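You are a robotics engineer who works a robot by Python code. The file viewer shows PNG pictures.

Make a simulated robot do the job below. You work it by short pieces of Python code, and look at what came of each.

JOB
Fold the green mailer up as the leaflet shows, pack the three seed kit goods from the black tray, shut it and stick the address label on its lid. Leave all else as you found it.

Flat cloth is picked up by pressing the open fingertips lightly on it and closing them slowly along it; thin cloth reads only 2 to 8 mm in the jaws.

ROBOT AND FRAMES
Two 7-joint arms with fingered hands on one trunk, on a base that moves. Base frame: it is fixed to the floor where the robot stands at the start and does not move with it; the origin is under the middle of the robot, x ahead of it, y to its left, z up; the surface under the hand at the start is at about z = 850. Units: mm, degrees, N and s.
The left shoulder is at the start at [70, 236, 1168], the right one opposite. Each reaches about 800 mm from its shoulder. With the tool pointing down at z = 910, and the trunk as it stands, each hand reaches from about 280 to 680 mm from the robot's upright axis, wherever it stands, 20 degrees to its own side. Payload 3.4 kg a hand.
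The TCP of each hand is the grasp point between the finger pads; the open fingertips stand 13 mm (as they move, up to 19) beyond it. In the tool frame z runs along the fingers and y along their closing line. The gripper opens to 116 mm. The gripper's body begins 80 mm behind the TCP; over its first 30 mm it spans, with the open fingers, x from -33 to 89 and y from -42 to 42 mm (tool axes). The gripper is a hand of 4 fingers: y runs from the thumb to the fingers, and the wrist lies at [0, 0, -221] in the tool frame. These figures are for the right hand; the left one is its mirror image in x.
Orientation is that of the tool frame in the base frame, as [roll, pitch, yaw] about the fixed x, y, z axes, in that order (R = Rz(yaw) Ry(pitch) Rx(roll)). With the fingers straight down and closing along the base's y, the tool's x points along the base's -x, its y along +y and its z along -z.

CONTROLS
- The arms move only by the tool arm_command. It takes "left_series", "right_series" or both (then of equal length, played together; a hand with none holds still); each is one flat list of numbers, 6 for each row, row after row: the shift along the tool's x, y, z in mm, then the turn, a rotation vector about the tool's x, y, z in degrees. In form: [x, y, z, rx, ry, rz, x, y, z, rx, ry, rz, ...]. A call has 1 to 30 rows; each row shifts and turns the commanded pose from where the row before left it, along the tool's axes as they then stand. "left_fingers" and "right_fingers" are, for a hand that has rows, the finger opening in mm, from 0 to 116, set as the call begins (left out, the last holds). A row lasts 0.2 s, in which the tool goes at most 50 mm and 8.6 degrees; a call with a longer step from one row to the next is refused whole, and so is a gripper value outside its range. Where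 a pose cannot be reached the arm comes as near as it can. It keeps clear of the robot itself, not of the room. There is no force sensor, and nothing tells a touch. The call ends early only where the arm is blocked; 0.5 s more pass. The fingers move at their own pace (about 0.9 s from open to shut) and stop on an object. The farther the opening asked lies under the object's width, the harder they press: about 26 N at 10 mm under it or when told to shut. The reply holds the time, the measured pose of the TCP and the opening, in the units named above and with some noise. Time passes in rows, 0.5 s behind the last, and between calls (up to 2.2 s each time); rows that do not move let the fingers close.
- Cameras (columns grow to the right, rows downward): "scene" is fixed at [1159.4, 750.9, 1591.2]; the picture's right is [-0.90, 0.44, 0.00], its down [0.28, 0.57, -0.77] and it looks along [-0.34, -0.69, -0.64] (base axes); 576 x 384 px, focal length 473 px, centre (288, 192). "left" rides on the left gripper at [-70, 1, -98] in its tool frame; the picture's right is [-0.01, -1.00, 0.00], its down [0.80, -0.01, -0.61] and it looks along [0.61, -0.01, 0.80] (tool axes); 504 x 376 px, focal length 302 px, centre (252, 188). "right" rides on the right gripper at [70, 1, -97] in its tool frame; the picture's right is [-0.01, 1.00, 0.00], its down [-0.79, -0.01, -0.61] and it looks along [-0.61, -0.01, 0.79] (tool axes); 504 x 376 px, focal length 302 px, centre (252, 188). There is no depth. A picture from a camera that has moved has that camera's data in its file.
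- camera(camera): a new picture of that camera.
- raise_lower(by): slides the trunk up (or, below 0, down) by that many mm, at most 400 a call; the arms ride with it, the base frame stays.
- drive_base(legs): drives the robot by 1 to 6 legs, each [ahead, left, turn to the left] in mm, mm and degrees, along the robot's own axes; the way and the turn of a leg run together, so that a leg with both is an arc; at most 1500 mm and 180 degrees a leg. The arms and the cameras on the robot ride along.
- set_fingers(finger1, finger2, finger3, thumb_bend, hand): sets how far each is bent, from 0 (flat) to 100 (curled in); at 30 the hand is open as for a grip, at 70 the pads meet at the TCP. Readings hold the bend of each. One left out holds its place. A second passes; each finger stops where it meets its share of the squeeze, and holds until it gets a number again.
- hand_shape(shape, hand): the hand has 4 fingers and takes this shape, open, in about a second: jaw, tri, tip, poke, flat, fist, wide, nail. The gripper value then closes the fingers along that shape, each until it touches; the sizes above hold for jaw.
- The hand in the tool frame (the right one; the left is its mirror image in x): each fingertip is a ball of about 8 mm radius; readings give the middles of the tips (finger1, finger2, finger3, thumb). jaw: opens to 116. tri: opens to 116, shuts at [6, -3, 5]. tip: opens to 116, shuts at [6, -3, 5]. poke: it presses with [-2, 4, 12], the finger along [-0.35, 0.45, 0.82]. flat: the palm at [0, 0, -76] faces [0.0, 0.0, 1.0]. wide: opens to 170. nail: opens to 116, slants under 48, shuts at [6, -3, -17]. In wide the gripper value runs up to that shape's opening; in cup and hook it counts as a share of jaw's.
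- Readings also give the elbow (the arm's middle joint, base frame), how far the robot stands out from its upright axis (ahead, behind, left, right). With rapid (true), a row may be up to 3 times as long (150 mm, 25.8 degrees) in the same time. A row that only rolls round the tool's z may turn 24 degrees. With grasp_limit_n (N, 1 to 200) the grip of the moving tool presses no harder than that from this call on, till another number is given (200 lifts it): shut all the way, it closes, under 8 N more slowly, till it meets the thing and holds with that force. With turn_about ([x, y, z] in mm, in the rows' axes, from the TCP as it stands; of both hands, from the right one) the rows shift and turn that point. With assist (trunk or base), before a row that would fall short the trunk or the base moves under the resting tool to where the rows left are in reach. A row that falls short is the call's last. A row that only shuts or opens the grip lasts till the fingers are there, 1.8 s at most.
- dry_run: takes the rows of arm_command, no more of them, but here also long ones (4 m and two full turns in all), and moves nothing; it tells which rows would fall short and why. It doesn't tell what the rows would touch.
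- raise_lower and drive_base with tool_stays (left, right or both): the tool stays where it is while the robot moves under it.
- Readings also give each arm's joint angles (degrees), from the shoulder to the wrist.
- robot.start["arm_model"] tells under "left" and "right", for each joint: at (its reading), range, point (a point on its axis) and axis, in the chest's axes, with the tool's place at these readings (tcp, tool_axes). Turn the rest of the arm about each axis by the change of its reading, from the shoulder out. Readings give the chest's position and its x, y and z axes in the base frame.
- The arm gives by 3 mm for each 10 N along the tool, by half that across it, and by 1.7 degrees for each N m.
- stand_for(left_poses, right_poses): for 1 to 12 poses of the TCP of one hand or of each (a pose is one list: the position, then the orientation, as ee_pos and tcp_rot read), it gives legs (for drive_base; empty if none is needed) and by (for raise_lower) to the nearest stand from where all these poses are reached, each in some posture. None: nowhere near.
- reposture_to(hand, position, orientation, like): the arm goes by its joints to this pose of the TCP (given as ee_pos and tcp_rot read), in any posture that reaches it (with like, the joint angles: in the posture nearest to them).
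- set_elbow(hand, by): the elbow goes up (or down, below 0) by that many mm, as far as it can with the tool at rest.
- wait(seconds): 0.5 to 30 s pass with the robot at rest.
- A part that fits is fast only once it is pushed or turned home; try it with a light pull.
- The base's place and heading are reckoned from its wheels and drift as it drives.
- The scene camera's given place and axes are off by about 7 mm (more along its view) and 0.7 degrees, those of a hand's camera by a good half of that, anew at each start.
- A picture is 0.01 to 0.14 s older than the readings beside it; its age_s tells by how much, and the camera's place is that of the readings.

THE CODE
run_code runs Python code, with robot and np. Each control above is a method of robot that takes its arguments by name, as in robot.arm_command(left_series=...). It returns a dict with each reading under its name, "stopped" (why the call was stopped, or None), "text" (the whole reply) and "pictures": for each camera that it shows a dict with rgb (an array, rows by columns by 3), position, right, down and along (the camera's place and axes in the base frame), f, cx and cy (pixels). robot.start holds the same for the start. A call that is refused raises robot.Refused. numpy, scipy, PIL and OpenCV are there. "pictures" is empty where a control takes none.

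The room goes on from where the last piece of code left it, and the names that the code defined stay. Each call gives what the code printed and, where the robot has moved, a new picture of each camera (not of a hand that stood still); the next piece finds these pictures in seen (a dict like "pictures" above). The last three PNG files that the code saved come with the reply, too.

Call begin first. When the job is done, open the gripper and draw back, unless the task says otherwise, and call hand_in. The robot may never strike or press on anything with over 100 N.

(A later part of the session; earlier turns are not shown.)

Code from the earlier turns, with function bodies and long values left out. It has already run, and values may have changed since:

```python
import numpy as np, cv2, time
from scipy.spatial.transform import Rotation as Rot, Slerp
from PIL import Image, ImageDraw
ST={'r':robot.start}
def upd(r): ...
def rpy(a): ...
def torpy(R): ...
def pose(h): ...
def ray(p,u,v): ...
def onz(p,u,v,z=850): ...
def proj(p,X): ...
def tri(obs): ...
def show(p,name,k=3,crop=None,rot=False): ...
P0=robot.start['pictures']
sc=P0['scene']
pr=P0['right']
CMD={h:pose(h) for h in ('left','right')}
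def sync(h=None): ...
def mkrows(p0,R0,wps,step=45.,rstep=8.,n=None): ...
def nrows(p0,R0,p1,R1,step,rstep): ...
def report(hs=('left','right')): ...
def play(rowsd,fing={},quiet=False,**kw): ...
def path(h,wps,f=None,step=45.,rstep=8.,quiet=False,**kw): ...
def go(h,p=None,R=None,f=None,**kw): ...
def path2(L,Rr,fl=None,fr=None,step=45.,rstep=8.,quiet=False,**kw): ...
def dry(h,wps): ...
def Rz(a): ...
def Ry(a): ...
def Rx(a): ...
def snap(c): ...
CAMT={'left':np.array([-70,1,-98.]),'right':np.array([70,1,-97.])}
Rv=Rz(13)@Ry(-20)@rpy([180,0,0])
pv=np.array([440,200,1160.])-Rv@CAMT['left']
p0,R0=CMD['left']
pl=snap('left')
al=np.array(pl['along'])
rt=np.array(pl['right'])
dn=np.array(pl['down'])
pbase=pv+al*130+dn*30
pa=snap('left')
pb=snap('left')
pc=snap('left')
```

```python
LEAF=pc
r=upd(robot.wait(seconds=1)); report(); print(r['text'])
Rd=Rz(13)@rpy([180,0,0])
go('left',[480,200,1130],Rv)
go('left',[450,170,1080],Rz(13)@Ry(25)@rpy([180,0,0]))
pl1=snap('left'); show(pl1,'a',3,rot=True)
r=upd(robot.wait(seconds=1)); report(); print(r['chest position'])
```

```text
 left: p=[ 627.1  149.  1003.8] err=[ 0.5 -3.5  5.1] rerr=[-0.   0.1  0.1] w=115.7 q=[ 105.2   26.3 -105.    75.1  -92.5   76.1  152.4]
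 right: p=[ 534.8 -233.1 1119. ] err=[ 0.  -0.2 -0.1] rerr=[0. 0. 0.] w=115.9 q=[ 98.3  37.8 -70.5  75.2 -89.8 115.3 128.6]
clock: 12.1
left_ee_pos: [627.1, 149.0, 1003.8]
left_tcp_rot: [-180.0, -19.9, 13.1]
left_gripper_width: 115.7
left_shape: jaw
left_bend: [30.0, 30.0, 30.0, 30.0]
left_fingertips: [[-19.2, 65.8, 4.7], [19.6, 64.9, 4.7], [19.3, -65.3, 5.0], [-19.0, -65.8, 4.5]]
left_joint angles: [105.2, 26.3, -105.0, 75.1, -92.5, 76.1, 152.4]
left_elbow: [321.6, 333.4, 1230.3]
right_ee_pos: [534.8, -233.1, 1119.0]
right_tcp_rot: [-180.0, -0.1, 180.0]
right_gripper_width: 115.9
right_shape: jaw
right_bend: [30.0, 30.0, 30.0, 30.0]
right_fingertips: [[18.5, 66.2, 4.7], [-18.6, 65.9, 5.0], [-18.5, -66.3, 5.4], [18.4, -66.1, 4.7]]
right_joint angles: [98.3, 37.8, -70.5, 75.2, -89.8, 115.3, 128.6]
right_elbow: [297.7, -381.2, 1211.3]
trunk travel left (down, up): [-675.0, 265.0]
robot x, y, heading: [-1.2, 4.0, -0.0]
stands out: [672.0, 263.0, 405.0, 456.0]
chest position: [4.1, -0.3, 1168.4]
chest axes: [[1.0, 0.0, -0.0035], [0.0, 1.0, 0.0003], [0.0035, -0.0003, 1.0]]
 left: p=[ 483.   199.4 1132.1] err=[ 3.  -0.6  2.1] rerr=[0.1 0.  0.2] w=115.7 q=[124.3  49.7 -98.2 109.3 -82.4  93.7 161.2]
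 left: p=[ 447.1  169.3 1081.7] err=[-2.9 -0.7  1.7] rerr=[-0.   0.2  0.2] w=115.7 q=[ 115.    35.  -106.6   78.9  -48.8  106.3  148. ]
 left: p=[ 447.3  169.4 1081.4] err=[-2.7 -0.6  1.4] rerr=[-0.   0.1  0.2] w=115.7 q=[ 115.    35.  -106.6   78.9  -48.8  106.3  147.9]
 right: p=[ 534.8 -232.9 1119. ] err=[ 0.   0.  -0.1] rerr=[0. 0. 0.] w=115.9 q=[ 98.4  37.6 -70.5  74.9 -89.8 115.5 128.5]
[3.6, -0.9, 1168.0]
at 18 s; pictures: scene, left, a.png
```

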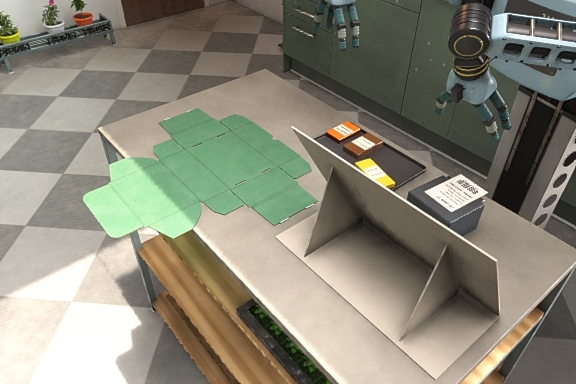

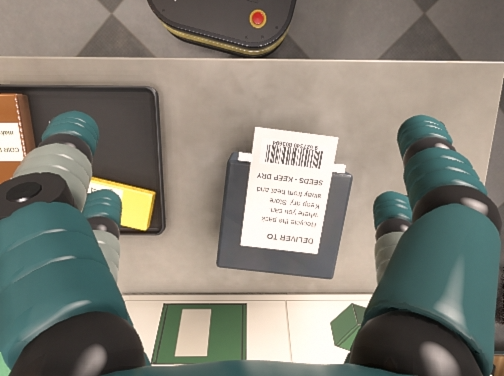

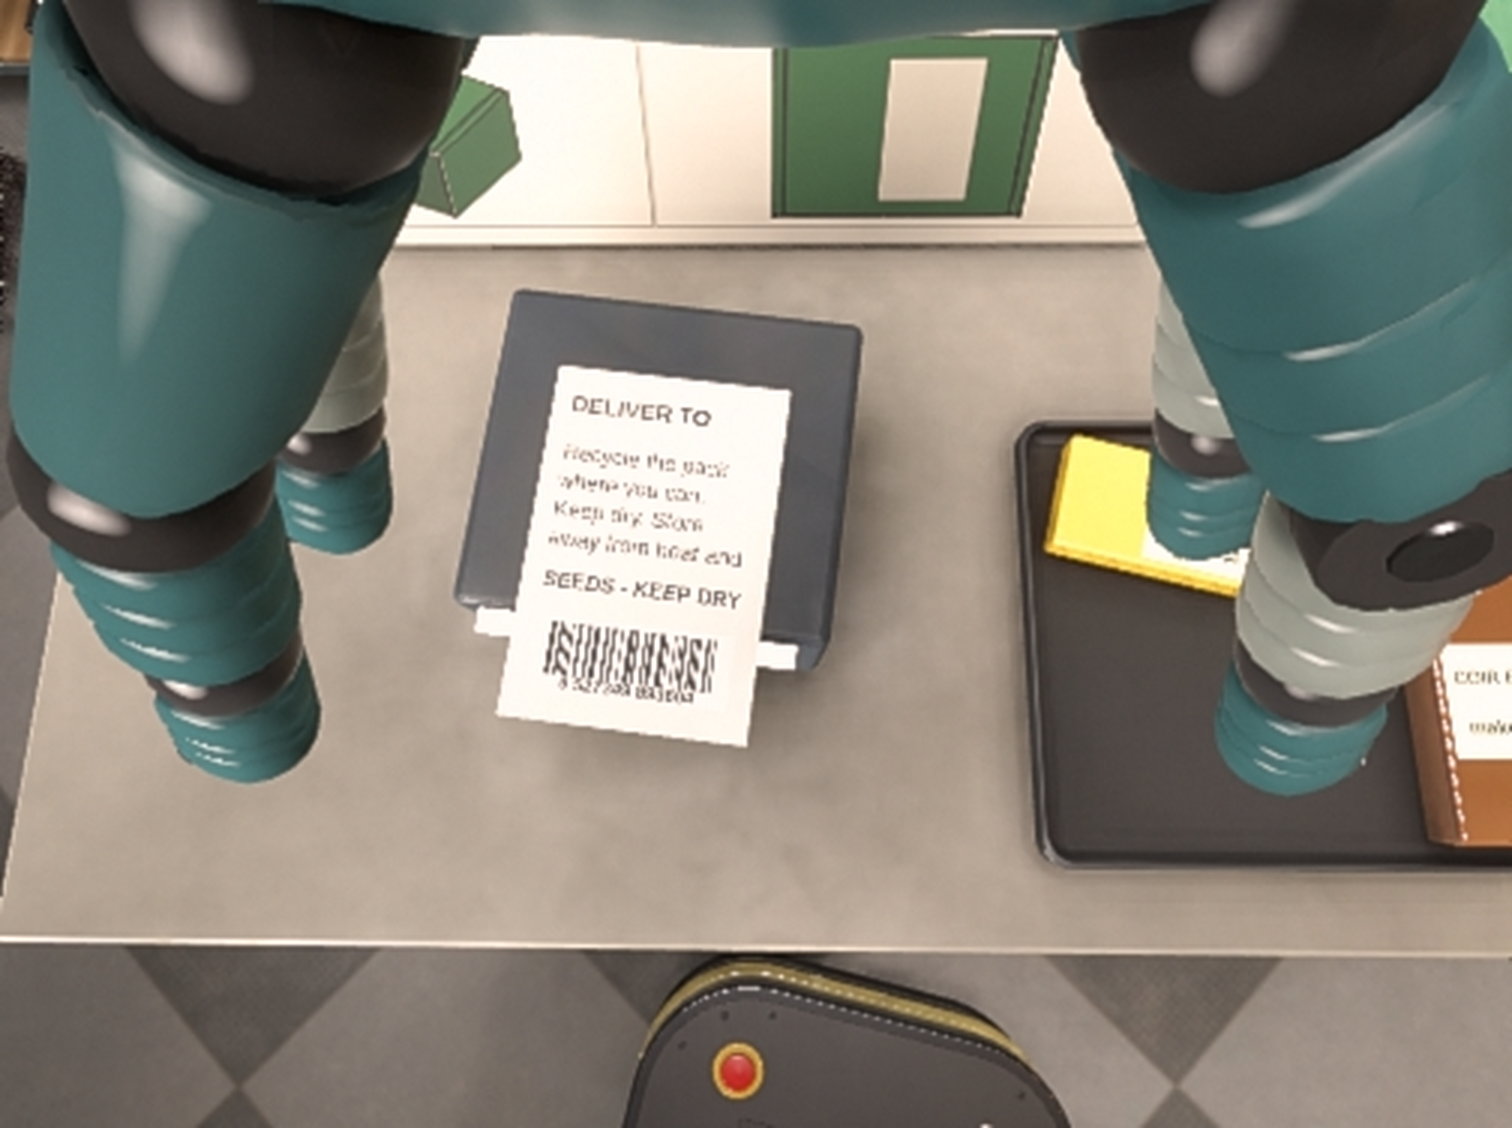

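```python
def unrot(u,v,k=3,W=504,H=376): return (W-u/k, H-v/k)
for z in (100,200,300,400):
    print(z,onz(pl1,*unrot(790,962),z),onz(pl1,*unrot(970,1005),z),onz(P0['left'],1000/3,258/3,z))
print('edge',onz(pl1,*unrot(0,938)),onz(pl1,*unrot(1512,955)))
print(tri([(pl1,*unrot(738,1070)),(P0['left'],768/3,305/3)]))
print('tray corner',tri([(pl1,*unrot(1050,858)),(P0['left'],978/3,190/3)]))
print('label c1',tri([(pl1,*unrot(497,715)),(P0['left'],445/3,232/3)]))
print('label c2',tri([(pl1,*unrot(748,746)),(P0['left'],672/3,208/3)]))
RD=rpy([180,0,180])
views=[]
go('right',[660,-260,1060],Rz(13)@Ry(10)@RD); views.append(snap('right')); show(views[-1],'a',3,rot=True)
go('right',[620,-400,1100],Rz(25)@Ry(0)@RD); views.append(snap('right')); show(views[-1],'b',3,rot=True)
```

```text
100 [218.3  77.9 100. ] [ 221.8 -128.1  100. ] [ 135.2 -159.7  100. ]
200 [237.4  85.6 200. ] [ 240.5 -101.6  200. ] [ 168.9 -132.5  200. ]
300 [256.4  93.4 300. ] [259.3 -75.  300. ] [ 202.5 -105.3  300. ]
400 [275.5 101.1 400. ] [278.  -48.5 400. ] [236.1 -78.1 400. ]
edge [302.2 415.1 850. ] [ 424.1 -114.3  850. ]
(array([189.6, 128. , 403.5]), [2.1, 1.7])
tray corner (array([419.5,  61. , 872.9]), [2.3, 1.9])
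label c1 (array([422.4, 241.5, 934.6]), [2.7, 2.5])
label c2 (array([431. , 169.3, 938.1]), [2.8, 2.5])
 right: p=[ 613.1 -252.4 1080.2] err=[-46.9   7.6  20.2] rerr=[ 0.6 -3.8 -5. ] w=115.9 q=[103.4  10.4 -89.2  17.6 -89.3 109.5  89.2]
 right: p=[ 562.1 -383.7 1117.4] err=[-57.9  16.3  17.4] rerr=[ 0.3 -3.7 -4.7] w=115.9 q=[105.7  48.6 -82.2  61.5 -90.9 108.3  83.1]
at 20 s; pictures: scene, right, a.png, b.png
```

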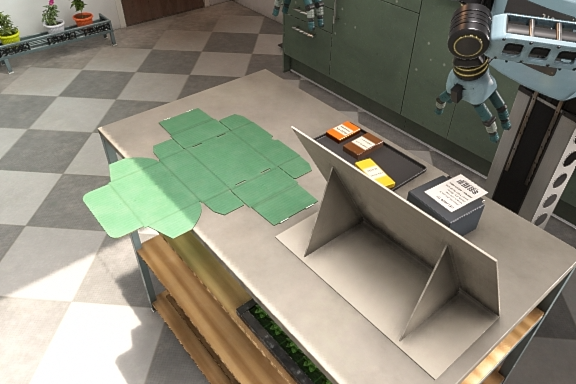

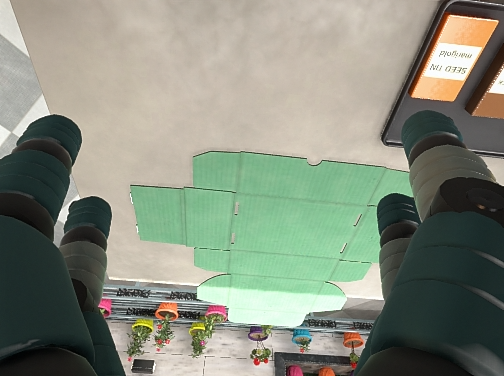

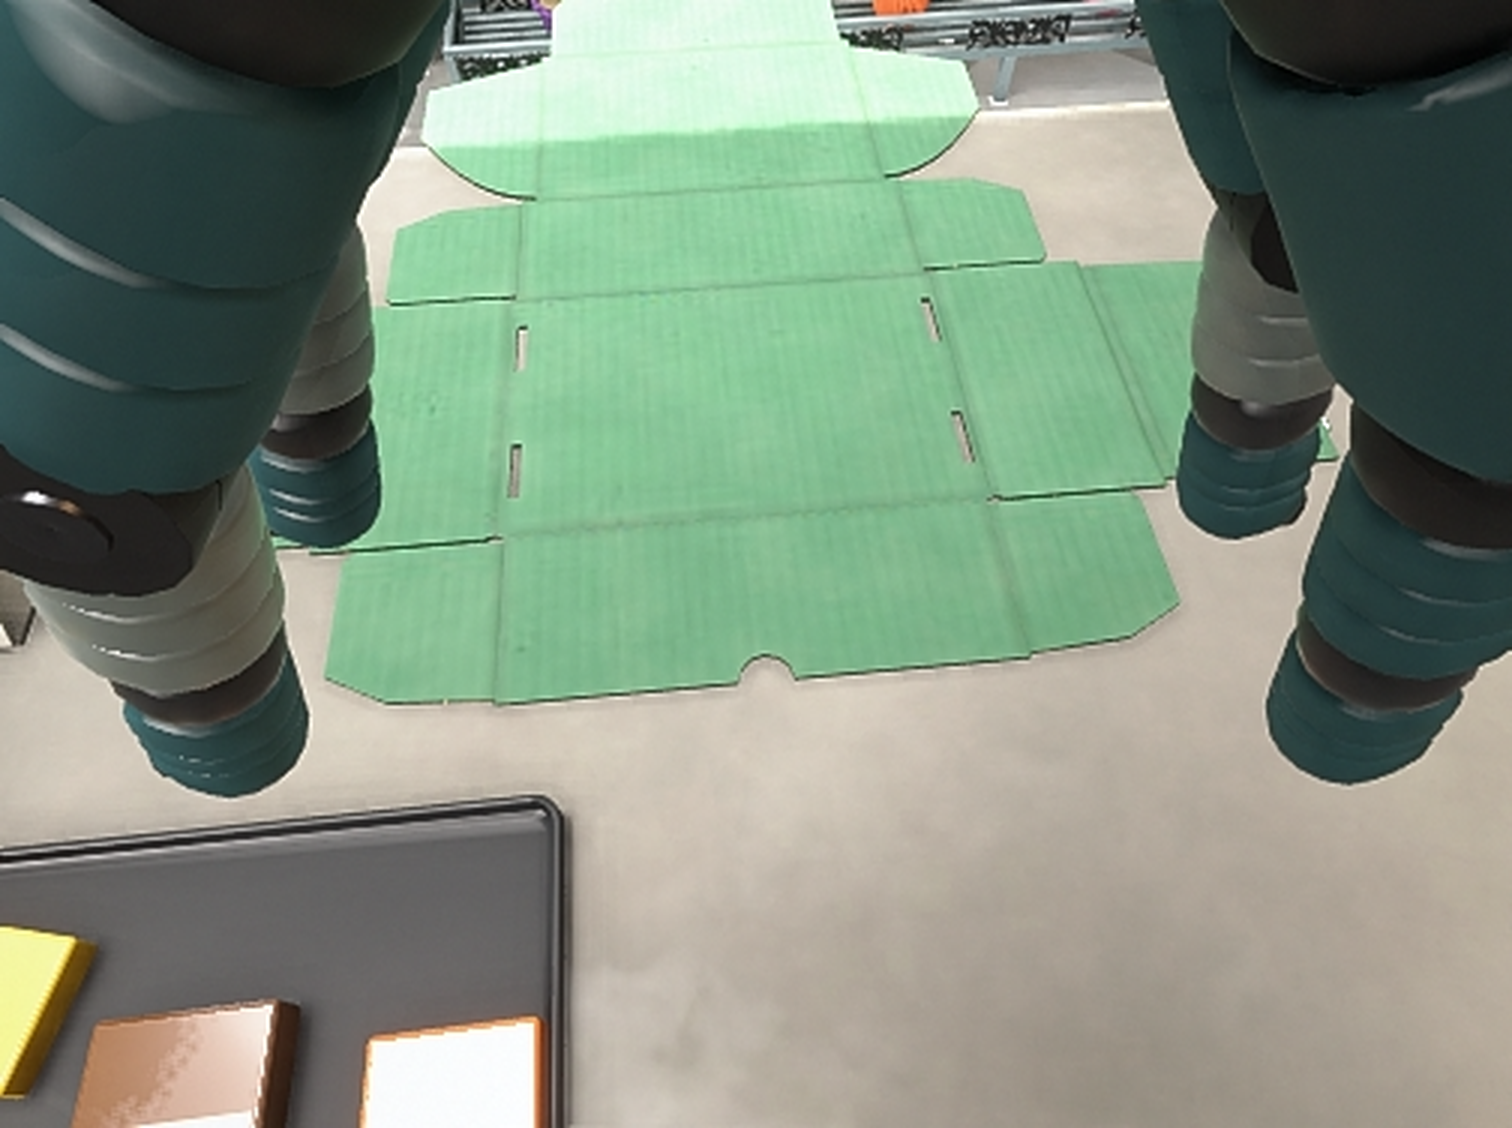

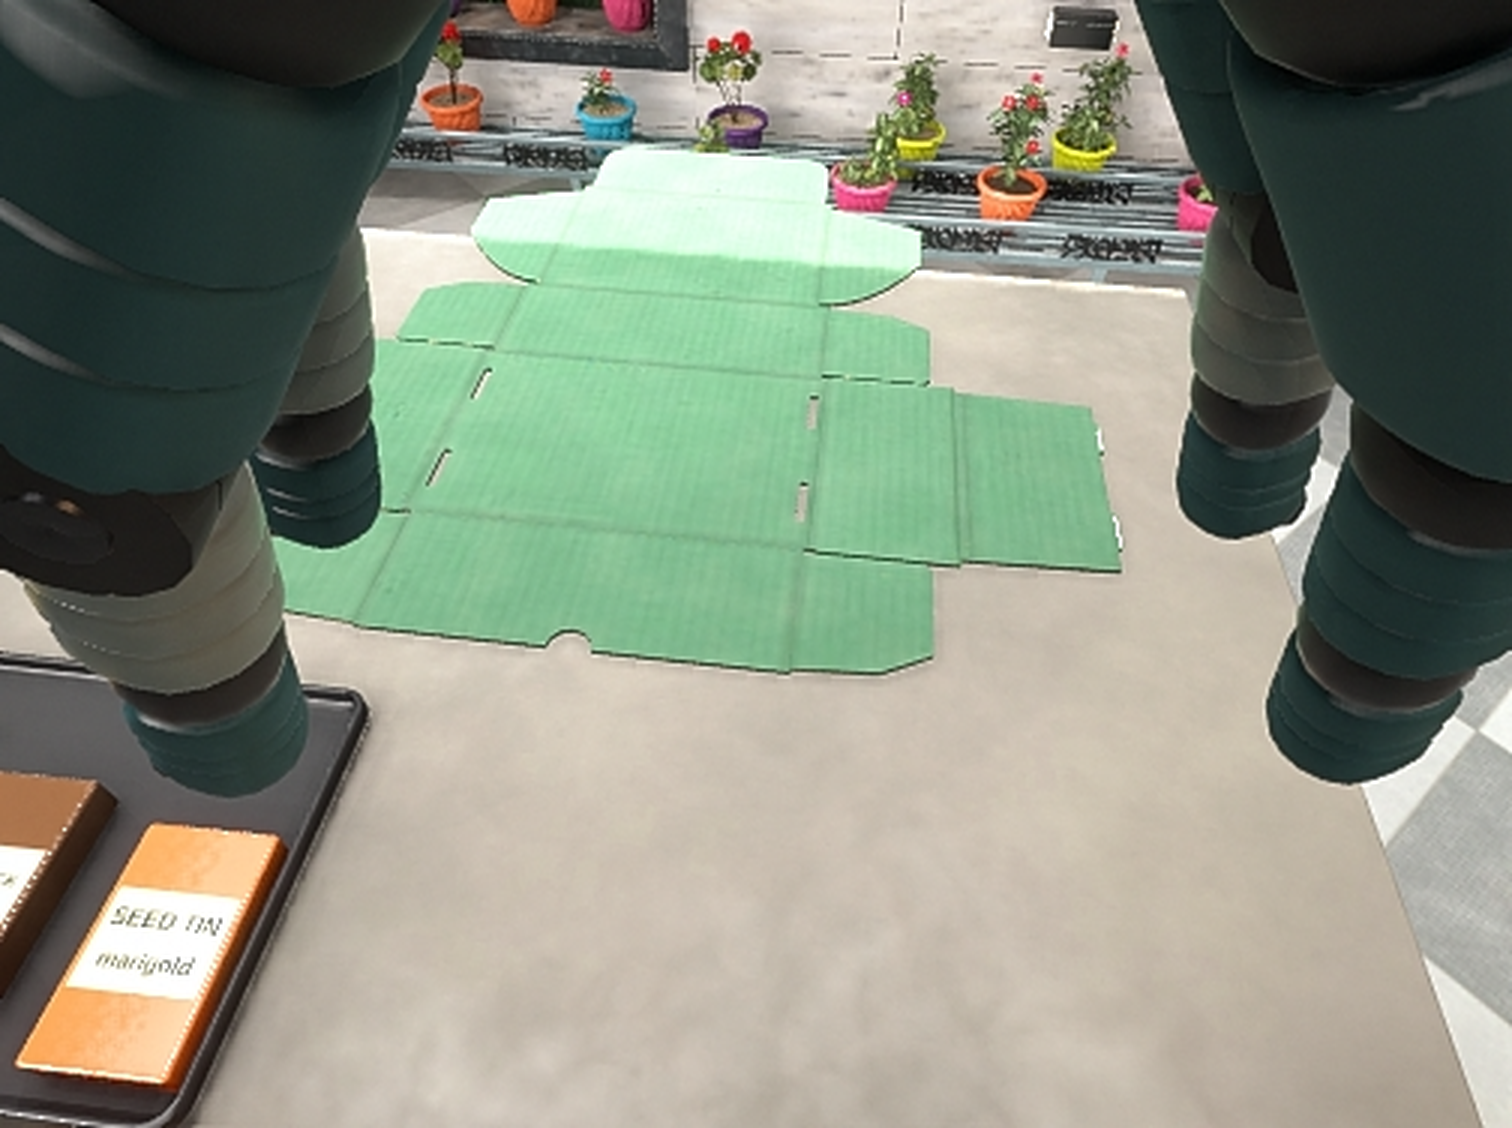

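```python
sync()
STD=set(robot.start.keys())|{'text','pictures','stopped'}
def play(rowsd,fing={},quiet=False,**kw):
    n=max(len(v) for v in rowsd.values())
    for h in rowsd: rowsd[h]=list(rowsd[h])+[np.zeros(6)]*(n-len(rowsd[h]))
    for i in range(0,n,30):
        a=dict(kw)
        for h,v in rowsd.items():
            a[h+'_series']=[float(x) for x in np.concatenate(v[i:i+30])]
            if fing.get(h) is not None and i==0: a[h+'_fingers']=float(fing[h])
        r=upd(robot.arm_command(**a))
        for h,v in rowsd.items():
            p,R=CMD[h]
            for row in v[i:i+30]:
                p=p+R@row[:3]; R=R@Rot.from_rotvec(np.radians(row[3:])).as_matrix()
            CMD[h]=(p,R)
        extra=[l for l in r['text'].split('\n') if l.split(':')[0] not in STD]
        if extra: print('EXTRA',extra)
        big=any(np.linalg.norm(pose(h)[0]-CMD[h][0])>20 for h in rowsd)
        if r['stopped'] or big or any('short' in l for l in extra):
            print('STOPPED',r['stopped']); report(rowsd.keys())
            for h in rowsd: sync(h)
            raise RuntimeError('move did not finish')
    if not quiet: report(rowsd.keys())
    return True
va,vb=views
F={'slotR_near_front':[(va,*unrot(970,461)),(vb,*unrot(800,522))],
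   'notchL':[(va,*unrot(738,683)),(vb,*unrot(546,646))],
   'notchR':[(va,*unrot(796,679)),(vb,*unrot(592,651))],
   'frontR':[(va,*unrot(1031,657)),(vb,*unrot(790,672)),(pr,524/3,541/3)],
   'frontL':[(va,*unrot(496,704)),(vb,*unrot(355,626)),(pr,960/3,450/3)],
   'baseFR':[(va,*unrot(991,498)),(vb,*unrot(805,549)),(pr,577/3,654/3)],
   'baseFL':[(va,*unrot(499,538)),(vb,*unrot(410,511)),(pr,980/3,578/3)],
   'baseBR':[(va,*unrot(924,268)),(vb,*unrot(822,376)),(pr,660/3,820/3)],
   'baseBL':[(va,*unrot(515,297)),(vb,*unrot(493,347)),(pr,997/3,767/3)],
   'earFR':[(va,*unrot(1179,603)),(vb,*unrot(932,657)),(pr,414/3,591/3)],
}
for k,o in F.items(): print(k,tri(o), onz(o[0][0],*o[0][1:],852))
print('cab',onz(sc,870/3,212/3,0),onz(sc,1470/3,535/3,0))
print('table far right corner',onz(vb,*unrot(1186,290)),'right edge',onz(vb,*unrot(1478,1120)),'far edge',onz(vb,*unrot(365,230)))
print('tray',onz(vb,*unrot(365,695),862),onz(vb,*unrot(185,1125),862))
```

```text
slotR_near_front (array([ 813.5, -322.4,  862.1]), [0.9, 0.7]) [ 823.2 -324.8  852. ]
notchL (array([ 694.9, -235.1,  860.9]), [0.4, 0.3]) [ 699.3 -234.5  852. ]
notchR (array([ 698.9, -257.1,  862.4]), [0.3, 0.3]) [ 704.  -257.2  852. ]
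frontR (array([ 721.9, -346.9,  859.4]), [1.1, 0.3, 0.8]) [ 726.2 -350.2  852. ]
frontL (array([ 676.3, -141.3,  854.9]), [1.5, 0.5, 0.9]) [ 677.9 -141.9  852. ]
baseFR (array([ 795.9, -330.7,  860.9]), [1.3, 0.2, 0.9]) [ 803.4 -334.4  852. ]
baseFL (array([ 752. , -121. ,  853.7]), [1.1, 0.5, 0.7]) [ 753.2 -121.7  852. ]
baseBR (array([ 938.6, -296.7,  860.3]), [1.3, 0.3, 0.7]) [ 950.7 -299.2  852. ]
baseBL (array([890.9, -92. , 859.6]), [0.6, 0.3, 0.6]) [899.7 -88.6 852. ]
earFR (array([ 753.4, -407.3,  859.6]), [1.4, 0.4, 0.7]) [ 759.6 -412.3  852. ]
cab [ -340.  -2238.9    -0. ] [-724.1 -574.8    0. ]
table far right corner [1142.2 -510.1  850. ] right edge [ 633.7 -627.9  850. ] far edge [997.1  82.7 850. ]
tray [ 641.9 -173.   862. ] [ 482.  -217.2  862. ]
at 20 s; pictures: none, as the robot has not moved
```

```python
r=upd(robot.drive_base(legs=[[0,0,12.9],[0,-450,0],[60,0,0]])); print(r['stopped'],r['robot x, y, heading'],r['stands out']); sync()
print([l for l in r['text'].split('\n') if l.split(':')[0] not in STD])
report()
```

```text
None [154.3, -411.5, 12.9] [614.0, 263.0, 443.0, 487.0]
[]
 left: p=[ 555.  -148.2 1080.2] err=[0. 0. 0.] rerr=[0. 0. 0.] w=115.7 q=[ 115.    34.9 -106.6   78.8  -48.8  106.3  147.9]
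 right: p=[ 791.5 -659.2 1117.9] err=[0. 0. 0.] rerr=[0. 0. 0.] w=115.9 q=[105.7  48.5 -82.1  61.4 -90.8 108.3  83.1]
at 26 s; pictures: scene, right, left
```

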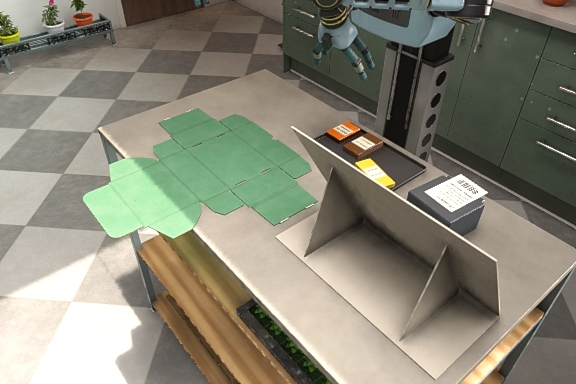

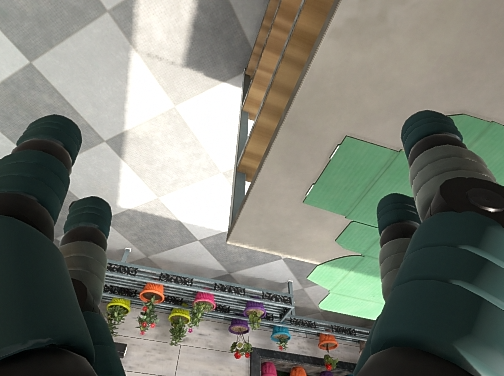

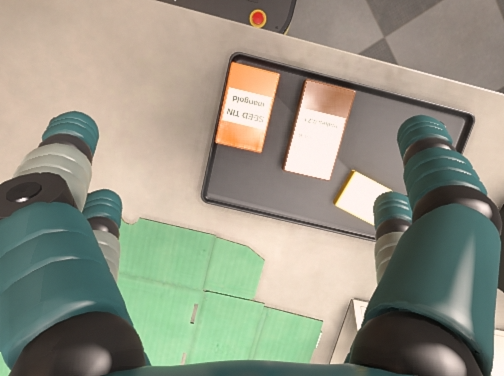

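```python
TA=12.9; RT=Rz(-TA)   # base -> table frame
def pose(h):
    r=ST['r']; return RT@np.array(r[h+'_ee_pos'],float), RT@rpy(r[h+'_tcp_rot'])
def toT(p):
    q=dict(p)
    for k in ('position','right','down','along'): q[k]=RT@np.array(p[k],float)
    return q
def snap(c): return toT(robot.camera(camera=c)['pictures'][c])
def tips(h):
    p,R=pose(h); return p+np.array(ST['r'][h+'_fingertips'])@R.T
def dry(h,wps):
    rows,_,_=mkrows(*CMD[h],wps,n=[1]*len(wps))
    r=robot.dry_run(**{h+'_series':[float(x) for x in np.concatenate(rows)]})
    print(r['text'].split('\n')[0]); return r
sync()
AM=robot.start['arm_model']
def rodr(a,t):
    K=np.array([[0,-a[2],a[1]],[a[2],0,-a[0]],[-a[1],a[0],0]]); return np.eye(3)+np.sin(t)*K+(1-np.cos(t))*K@K
AMn={h:dict(at=np.array(m['at']),pt=np.array(m['point']),ax=np.array(m['axis'])/np.linalg.norm(m['axis'],axis=1)[:,None],tcp=np.array(m['tcp']),TA=np.array(m['tool_axes']).T,rng=np.array(m['range'])) for h,m in AM.items()}
def chest():
    r=ST['r']; return RT@np.array(r['chest position']), RT@np.array(r['chest axes']).T
def fk(h,q,ch=None,full=False):
    m=AMn[h]; R,t=(ch or chest())[1].copy(),(ch or chest())[0].copy()
    P=[];A=[]
    for i in range(7):
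        P.append(R@m['pt'][i]+t);A.append(R@m['ax'][i])
        Ri=rodr(m['ax'][i],np.radians(q[i]-m['at'][i])); t=t+R@(m['pt'][i]-Ri@m['pt'][i]); R=R@Ri
    p=R@m['tcp']+t; Rt=R@m['TA']
    return (p,Rt,np.array(P),np.array(A)) if full else (p,Rt)
def ik(h,p,R,q0,ch=None,it=80,margin=3):
    m=AMn[h]; q=np.array(q0,float); lo,hi=m['rng'][:,0]+margin,m['rng'][:,1]-margin
    for _ in range(it):
        pp,RR,P,A=fk(h,q,ch,True)
        e=np.r_[(p-pp)/200,Rot.from_matrix(R@RR.T).as_rotvec()]
        if np.linalg.norm(e)<2e-3: break
        J=np.vstack([np.cross(A,pp-P).T/200,A.T])
        for _2 in range(2):
            dq=np.degrees(J.T@np.linalg.solve(J@J.T+0.003*np.eye(6),e))
            blk=((q>=hi)&(dq>0))|((q<=lo)&(dq<0))
            if not blk.any(): break
            J[:,blk]=0
        dq*=min(1,20/max(1e-9,np.abs(dq).max())); q=np.clip(q+dq,lo,hi)
    return q,np.linalg.norm(e)
for h in ('left','right'):
    p,R=fk(h,ST['r'][h+'_joint angles']); print(h,p,pose(h)[0],np.degrees(Rot.from_matrix(R@pose(h)[1].T).as_rotvec()))
print(chest())
p_=toT(seen['left'])
print('near edge',onz(p_,200,12,852),onz(p_,503,91,852))
print('tray',[onz(p_,*uv,862) for uv in [(229,51),(200,201),(476,113)]])
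print('base front',onz(p_,258,18,403))
p_=toT(seen['right'])
print('right edge',onz(p_,340,1,852),onz(p_,228,243,852))
for k,o in F.items(): print(k,RT@onz(o[0][0],*o[0][1:],856))
go('right',[520,-620,1050],Rz(0)@RD)
for sh in ('nail',):
    r=upd(robot.hand_shape(shape=sh,hand='right')); print(sh,r['right_fingertips'],r['right_bend'],r['right_gripper_width'])
    for w in (60,48,40,20,0):
        go('right',f=w,quiet=True); r=upd(robot.wait(seconds=0.5)); print(w,r['right_fingertips'],r['right_bend'],r['right_gripper_width'])
        if w in (40,0): show(snap('right'),f'n{w}',2)
```

```text
left [ 503.8 -268.3 1082.2] [ 507.9 -268.4 1080.2] [-0.  -0.2 -0.1]
right [ 620.  -819.2 1119.1] [ 624.4 -819.3 1117.9] [ 0.1 -0.1 -0. ]
(array([  62.9, -439.3, 1166.4]), array([[ 1., -0.,  0.],
       [ 0.,  1., -0.],
       [-0.,  0.,  1.]]))
near edge [ 390.5 -351.2  852. ] [387.5 -13.8 852. ]
tray [array([ 421.8, -312.5,  862. ]), array([ 585.4, -308.8,  862. ]), array([418.4, -40.3, 862. ])]
base front [ 245.4 -315.1  403. ]
right edge [ 578.3 -743.7  852. ] [ 990.  -737.2  852. ]
slotR_near_front [ 726.9 -498.9  856. ]
notchL [ 627.5 -384.6  856. ]
notchR [ 627.1 -407.5  856. ]
frontR [ 627.9 -502.   856. ]
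frontL [ 627.3 -290.7  856. ]
baseFR [ 705.8 -503.7  856. ]
baseFL [ 704.4 -287.8  856. ]
baseBR [ 855.3 -502.3  856. ]
baseBL [ 852.7 -288.3  856. ]
earFR [ 646.4 -569.1  856. ]
EXTRA ["right joints allow a turn about the tool's z of: [20.0, -320.0]"]
 right: p=[ 521.5 -619.4 1047.2] err=[ 1.5  0.6 -2.8] rerr=[0.  0.  0.1] w=115.9 q=[ 99.   47.3 -82.4 103.4 -80.7 102.1 147.7]
nail [[18.5, 66.2, 4.7], [-18.6, 65.9, 5.0], [-18.5, -66.3, 5.4], [18.4, -66.1, 4.7]] [30.0, 30.0, 30.0, 30.0] 115.9
EXTRA ["right joints allow a turn about the tool's z of: [20.0, -320.0]"]
60 [[19.0, 38.5, -5.9], [-18.7, 37.8, -5.7], [-19.1, -38.2, -5.5], [19.6, -38.5, -6.9]] [50.0, 50.0, 50.0, 48.0] 59.7
EXTRA ["right joints allow a turn about the tool's z of: [20.0, -320.0]"]
48 [[19.5, 29.0, -12.7], [-19.2, 29.1, -13.4], [-19.3, -29.3, -12.3], [18.2, -29.1, -13.7]] [58.0, 58.0, 58.0, 48.0] 48.2
EXTRA ["right joints allow a turn about the tool's z of: [20.0, -320.0]"]
40 [[19.2, 26.3, -16.9], [-19.2, 26.2, -15.9], [-18.8, -26.3, -15.8], [19.2, -25.9, -16.8]] [60.0, 60.0, 60.0, 48.0] 39.6
EXTRA ["right joints allow a turn about the tool's z of: [20.0, -320.0]"]
20 [[19.3, 18.3, -18.2], [-18.7, 18.3, -16.5], [-19.1, -17.9, -18.7], [18.6, -18.4, -16.9]] [69.0, 68.0, 69.0, 48.0] 20.1
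EXTRA ["right joints allow a turn about the tool's z of: [20.0, -320.0]"]
0 [[18.9, 4.6, -19.5], [-18.7, 5.2, -18.1], [-18.8, -3.9, -18.9], [18.5, -3.5, -18.8]] [77.0, 77.0, 77.0, 56.0] 0.0
at 38 s; pictures: scene, right, n40.png, n0.png
```

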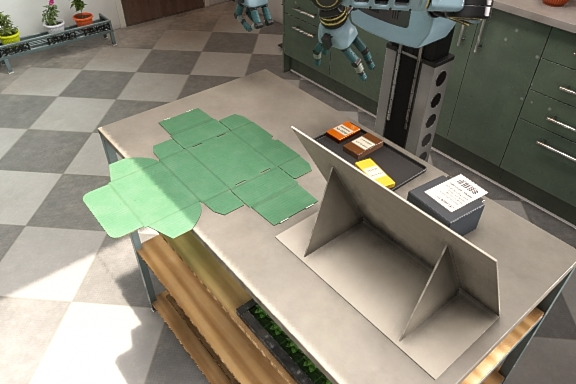

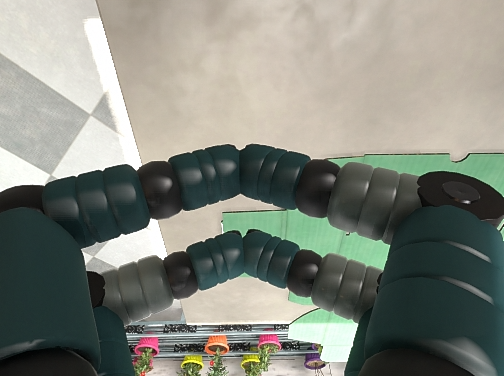

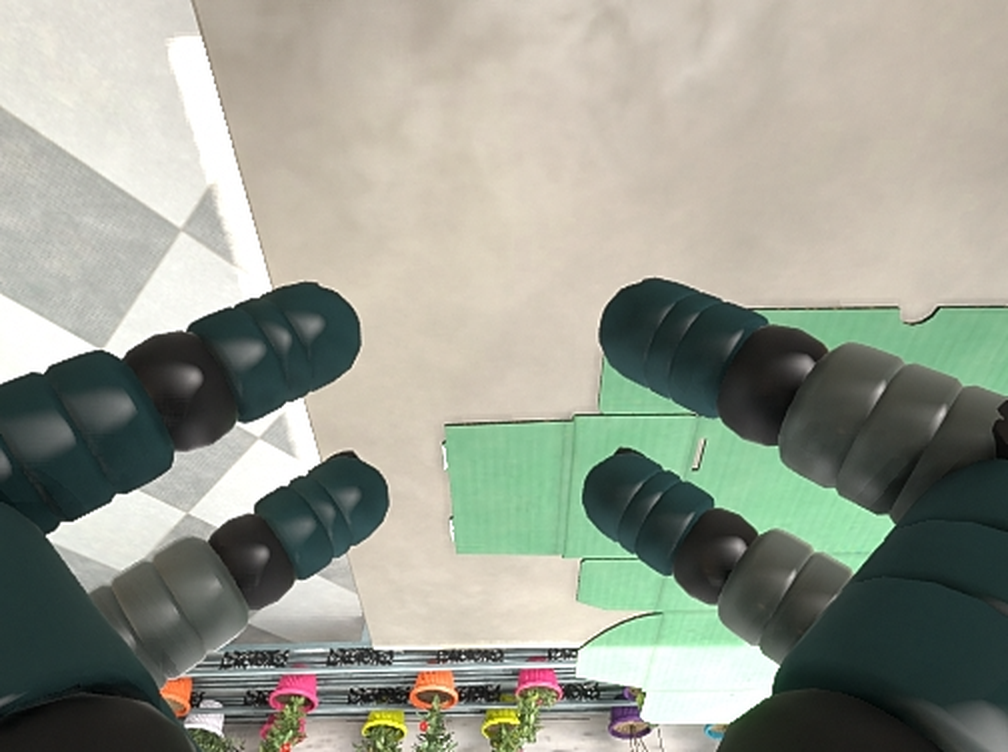

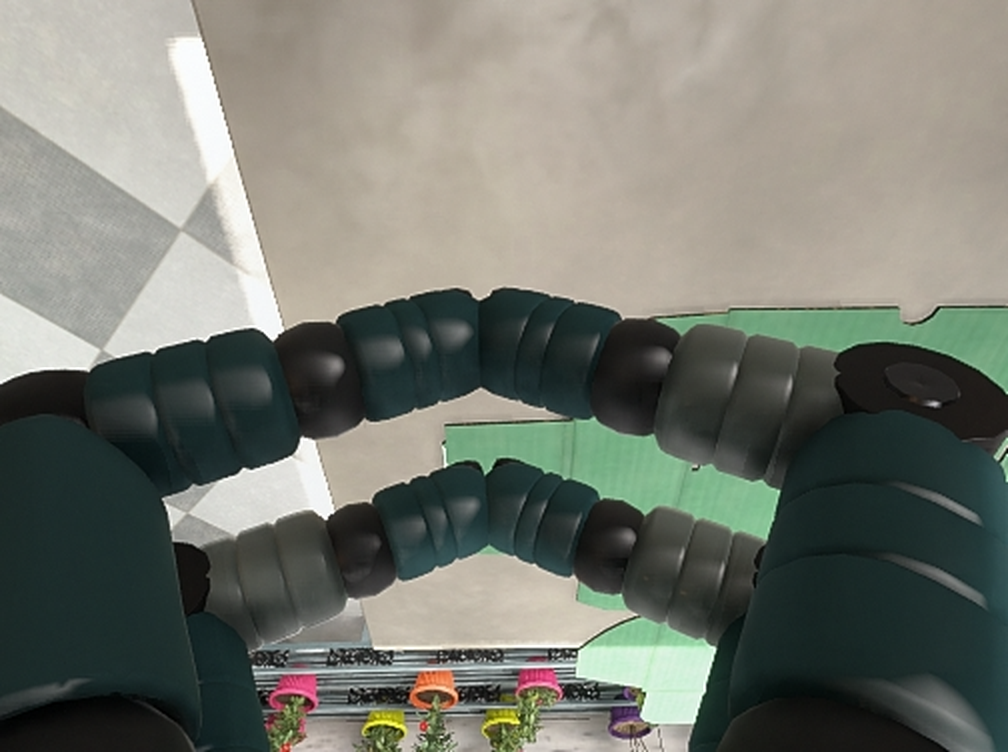

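```python
STD|={"right joints allow a turn about the tool's z of","left joints allow a turn about the tool's z of"}
RL0=rpy([180,0,0]); RR0=rpy([180,0,180])
path2([([500,-400,1080],Rz(-90)@Ry(-35)@RL0)],[([500,-600,1010],Rz(90)@RR0)],fr=116)
ims=[];PROF={}
def prof(name):
    r=upd(robot.wait(seconds=0.5)); p=snap('left'); PROF[name]=(p,pose('right'),r['right_fingertips'])
    print(name,r['right_fingertips'],r['right_bend'])
    # rectify onto the tool plane x=-19
    P,R=pose('right'); ys=np.arange(-120,120,0.5); zs=np.arange(-140,30,0.5)
    Y,Z=np.meshgrid(ys,zs); X=P+np.stack([0*Y-19,Y,Z],-1)@R.T
    uv=proj(p,X).astype(np.float32); im=cv2.remap(p['rgb'],uv[...,0],uv[...,1],cv2.INTER_CUBIC)
    for y in range(-120,120,20): cv2.line(im,((y+120)*2,0),((y+120)*2,339),(255,0,0) if y==0 else (255,255,0),1)
    for z in range(-140,30,20): cv2.line(im,(0,(z+140)*2),(479,(z+140)*2),(255,0,0) if z==0 else (255,255,0),1)
    cv2.putText(im,name,(5,20),0,0.7,(255,0,0),2); ims.append(im)
upd(robot.hand_shape(shape='jaw',hand='right')); prof('jaw116')
go('right',f=60,quiet=True); prof('jaw60')
go('right',f=0,quiet=True); prof('jaw0')
upd(robot.hand_shape(shape='nail',hand='right'));go('right',f=46,quiet=True); prof('nail46')
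upd(robot.hand_shape(shape='wide',hand='right')); prof('wide')
upd(robot.hand_shape(shape='poke',hand='right')); prof('poke')
upd(robot.hand_shape(shape='flat',hand='right')); prof('flat')
upd(robot.hand_shape(shape='fist',hand='right')); prof('fist')
upd(robot.hand_shape(shape='tip',hand='right')); go('right',f=0,quiet=True); prof('tip0')
Image.fromarray(np.vstack([np.hstack(ims[i:i+3]) for i in (0,3,6)])).save('a.png')
```

```text
left: p=[ 500.3 -397.4 1080.6] err=[0.3 2.6 0.6] rerr=[ 0.1 -0.2  0.1] w=115.7 q=[100.3  46.9 -84.5 108.1 -63.   68.9  60.6]
 right: p=[ 496.8 -599.  1008.8] err=[-3.2  1.  -1.2] rerr=[ 0.1  0.2 -0.2] w=115.7 q=[ 91.6  47.3 -80.1 110.4 -85.  100.   64.1]
jaw116 [[18.7, 66.0, 5.0], [-18.7, 65.7, 5.6], [-18.7, -66.4, 5.6], [18.5, -66.7, 4.7]] [30.0, 30.0, 30.0, 28.0]
jaw60 [[19.1, 37.9, 5.8], [-19.1, 37.8, 5.8], [-18.8, -38.0, 4.3], [19.4, -37.3, 3.0]] [50.0, 49.0, 49.0, 49.0]
jaw0 [[18.9, 3.8, 4.2], [-19.1, 4.5, 4.4], [-19.2, -4.5, 5.1], [19.0, -5.3, 3.2]] [72.0, 72.0, 71.0, 72.0]
nail46 [[18.8, 27.6, -14.0], [-18.8, 27.8, -13.9], [-19.0, -28.1, -14.0], [18.7, -27.7, -14.0]] [59.0, 59.0, 59.0, 48.0]
wide [[19.3, 92.3, -12.0], [-19.0, 94.8, -13.4], [-19.5, -93.0, -12.7], [19.3, -93.3, -12.7]] [0.0, 0.0, 0.0, 0.0]
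poke [[18.4, 13.2, -21.0], [-18.3, 12.1, -20.8], [-18.6, -12.8, -20.7], [0.7, 1.1, 6.2]] [73.0, 73.0, 73.0, 24.0]
flat [[18.4, 21.8, 15.0], [-19.2, 10.4, 12.9], [-18.5, -9.6, 13.4], [9.2, 19.5, 1.5]] [56.0, 64.0, 64.0, 0.0]
fist [[18.7, -13.7, 2.1], [-18.5, 6.1, 8.8], [-19.4, -2.5, 8.1], [8.0, -2.0, 5.8]] [79.0, 69.0, 71.0, 70.0]
tip0 [[19.5, 5.7, 5.5], [-18.5, 6.5, 4.2], [-19.0, -4.6, 5.3], [18.9, -3.7, 3.9]] [71.0, 71.0, 72.0, 70.0]
at 65 s; pictures: scene, right, left, a.png
```

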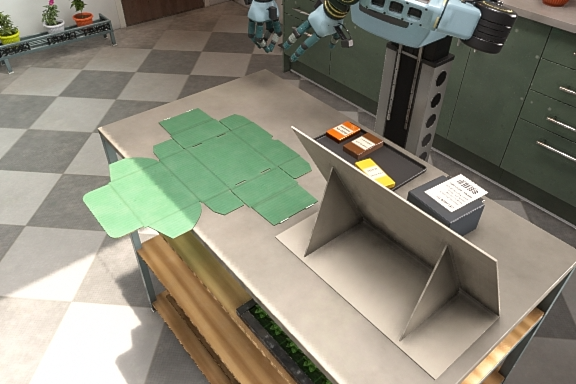

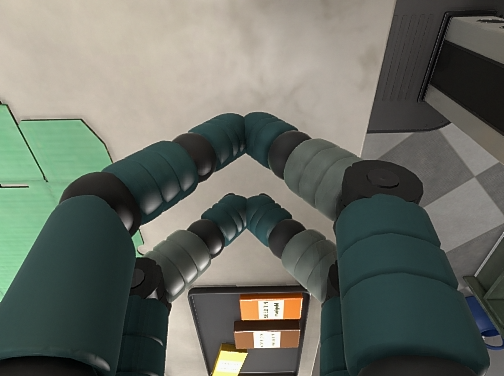

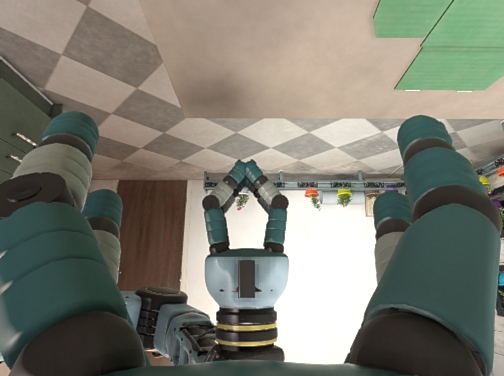

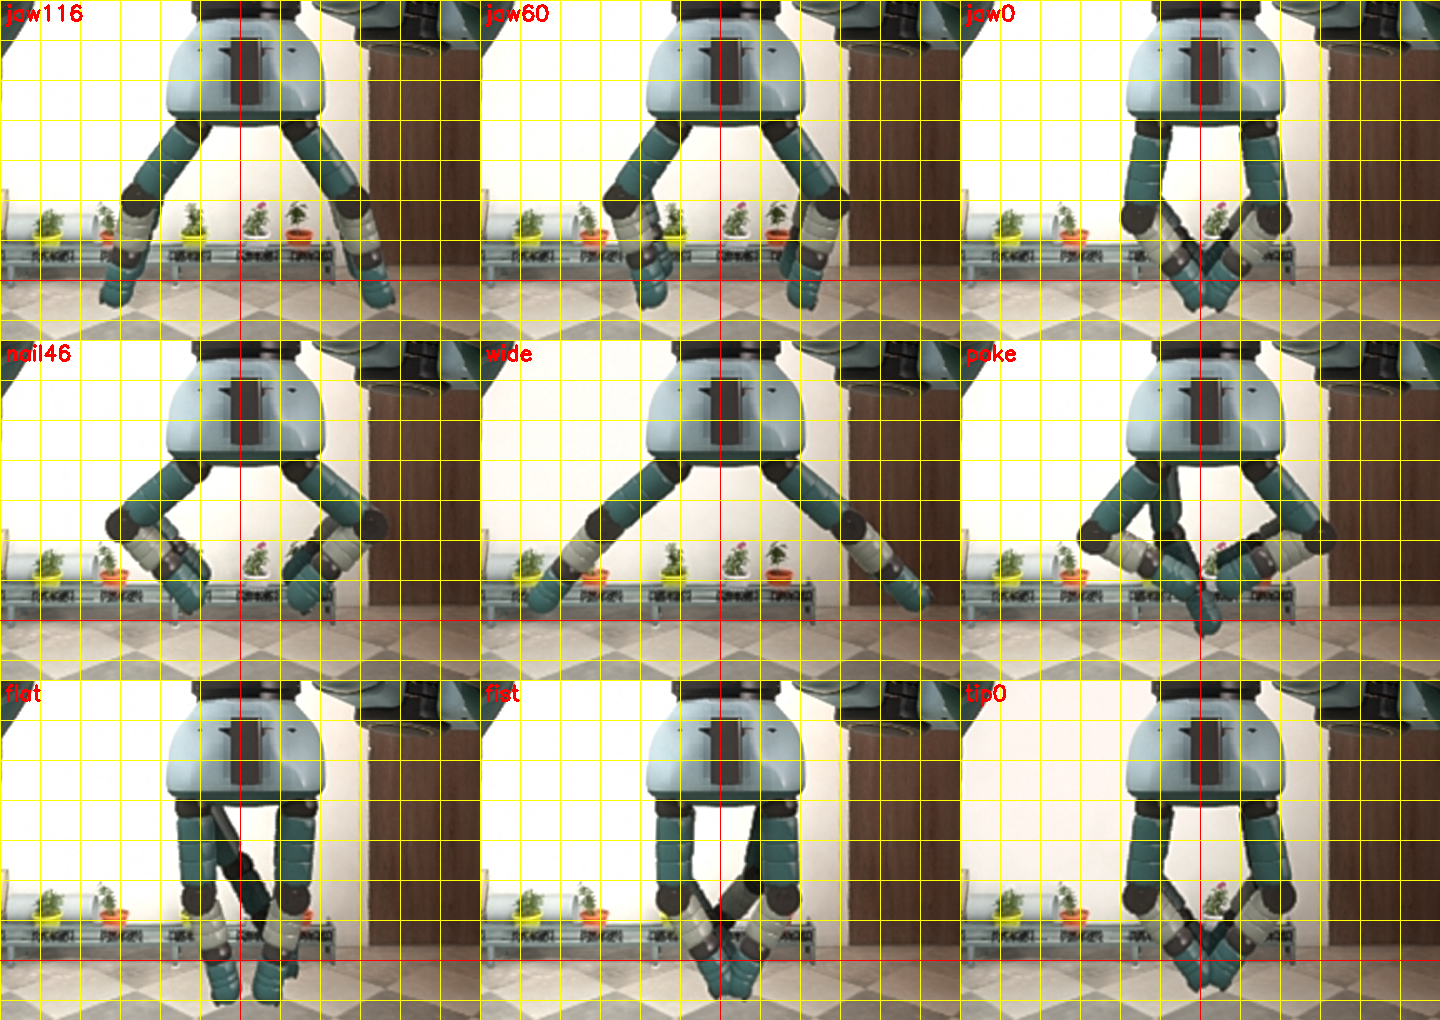

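```python
STD|={"right joints allow a turn about the tool's z of","left joints allow a turn about the tool's z of"}
go('left',[520,-330,1050],Ry(-10)@RL0)
upd(robot.hand_shape(shape='jaw',hand='right'))
go('right',[520,-600,885],RR0,f=40)
print(tips('right'))
for z in np.arange(878,860,-1.5):
    go('right',[520,-600,z],quiet=True)
    p,R=pose('right'); t=tips('right')
    print(round(z,1),p,round(p[2]-z,1),t[:,2])
    if z==878: e0=p[2]-z
    if p[2]-z-e0>1.6: break
go('right',[520,-600,900])
```

```text
left: p=[ 520.5 -329.3 1050.1] err=[0.5 0.7 0.1] rerr=[-0.1 -0.2  0.1] w=115.7 q=[ 117.2   37.3 -102.   108.3  -77.8   84.2  158.7]
 right: p=[ 518.2 -600.1  884.8] err=[-1.8 -0.1 -0.2] rerr=[ 0.1  0.3 -0.2] w=40.1 q=[ 81.5  45.8 -89.8 105.5 -97.2  85.9 150.4]
[[ 499.1 -572.7  879.9]
 [ 537.5 -572.8  879.1]
 [ 537.4 -627.7  879.6]
 [ 499.2 -627.4  879.5]]
878.0 [ 518.2 -600.1  878. ] -0.0 [873.1 872.3 872.8 872.7]
876.5 [ 516.1 -600.4  876.7] 0.2 [871.9 871.1 871.4 871.3]
875.0 [ 516.1 -600.3  876.5] 1.5 [871.6 870.9 871.3 871.1]
873.5 [ 517.2 -601.2  872.7] -0.8 [867.8 867.1 867.5 867.3]
872.0 [ 516.6 -599.1  872.3] 0.3 [867.4 866.7 867.1 866.9]
870.5 [ 518.4 -600.2  869.3] -1.2 [864.4 863.7 864.1 863.9]
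869.0 [ 519.1 -600.2  868.2] -0.8 [863.3 862.6 863.  862.8]
867.5 [ 519.3 -600.2  867.1] -0.4 [862.2 861.5 861.9 861.7]
866.0 [ 519.4 -600.2  866.9] 0.9 [862.  861.3 861.7 861.5]
864.5 [ 520.2 -599.6  864.8] 0.3 [859.9 859.2 859.6 859.4]
863.0 [ 518.5 -597.8  863.9] 0.9 [859.  858.3 859.7 858.5]
861.5 [ 518.4 -597.8  863.8] 2.3 [858.9 858.2 859.6 858.4]
 right: p=[ 516.3 -601.   899. ] err=[-3.7 -1.  -1. ] rerr=[ 0.1  0.2 -0.1] w=40.0 q=[ 82.3  46.2 -88.4 106.3 -96.2  87.6 150.6]
at 79 s; pictures: scene, right, left
```

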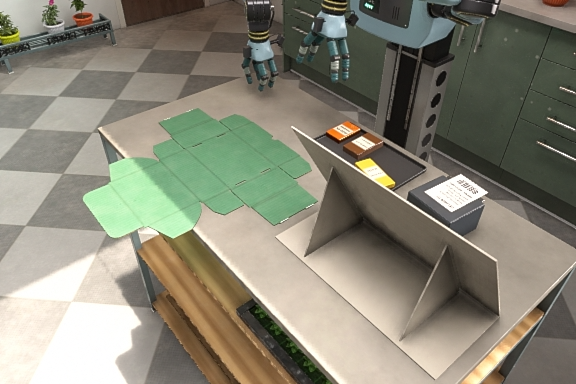

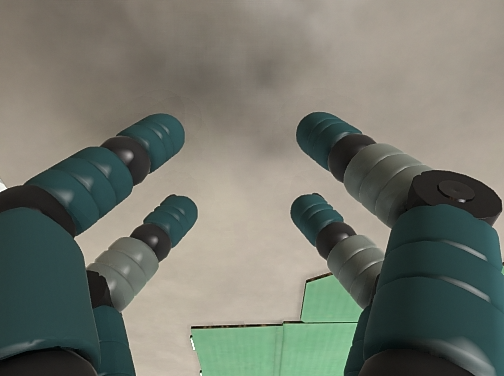

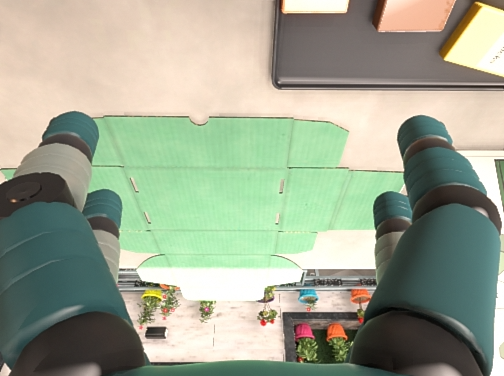

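```python
go('right',[500,-760,1030],RR0,quiet=True)
r=upd(robot.drive_base(legs=[[15,-140,0]])); print(r['stopped'],r['robot x, y, heading']); sync(); print(chest())
go('left',[640,-380,1000],Ry(-5)@RL0)
p_=snap('left'); show(p_,'a',3,rot=True)
```

```text
None [200.1, -549.7, 13.2]
(array([  78.7, -581.2, 1166.3]), array([[ 1., -0.,  0.],
       [ 0.,  1., -0.],
       [-0.,  0.,  1.]]))
 left: p=[ 637.1 -376.7  996.8] err=[-2.9  3.3 -3.2] rerr=[0.  0.1 0. ] w=115.7 q=[ 107.    38.  -105.5   82.   -79.6   83.3  132. ]
at 84 s; pictures: scene, right, left, a.png
```

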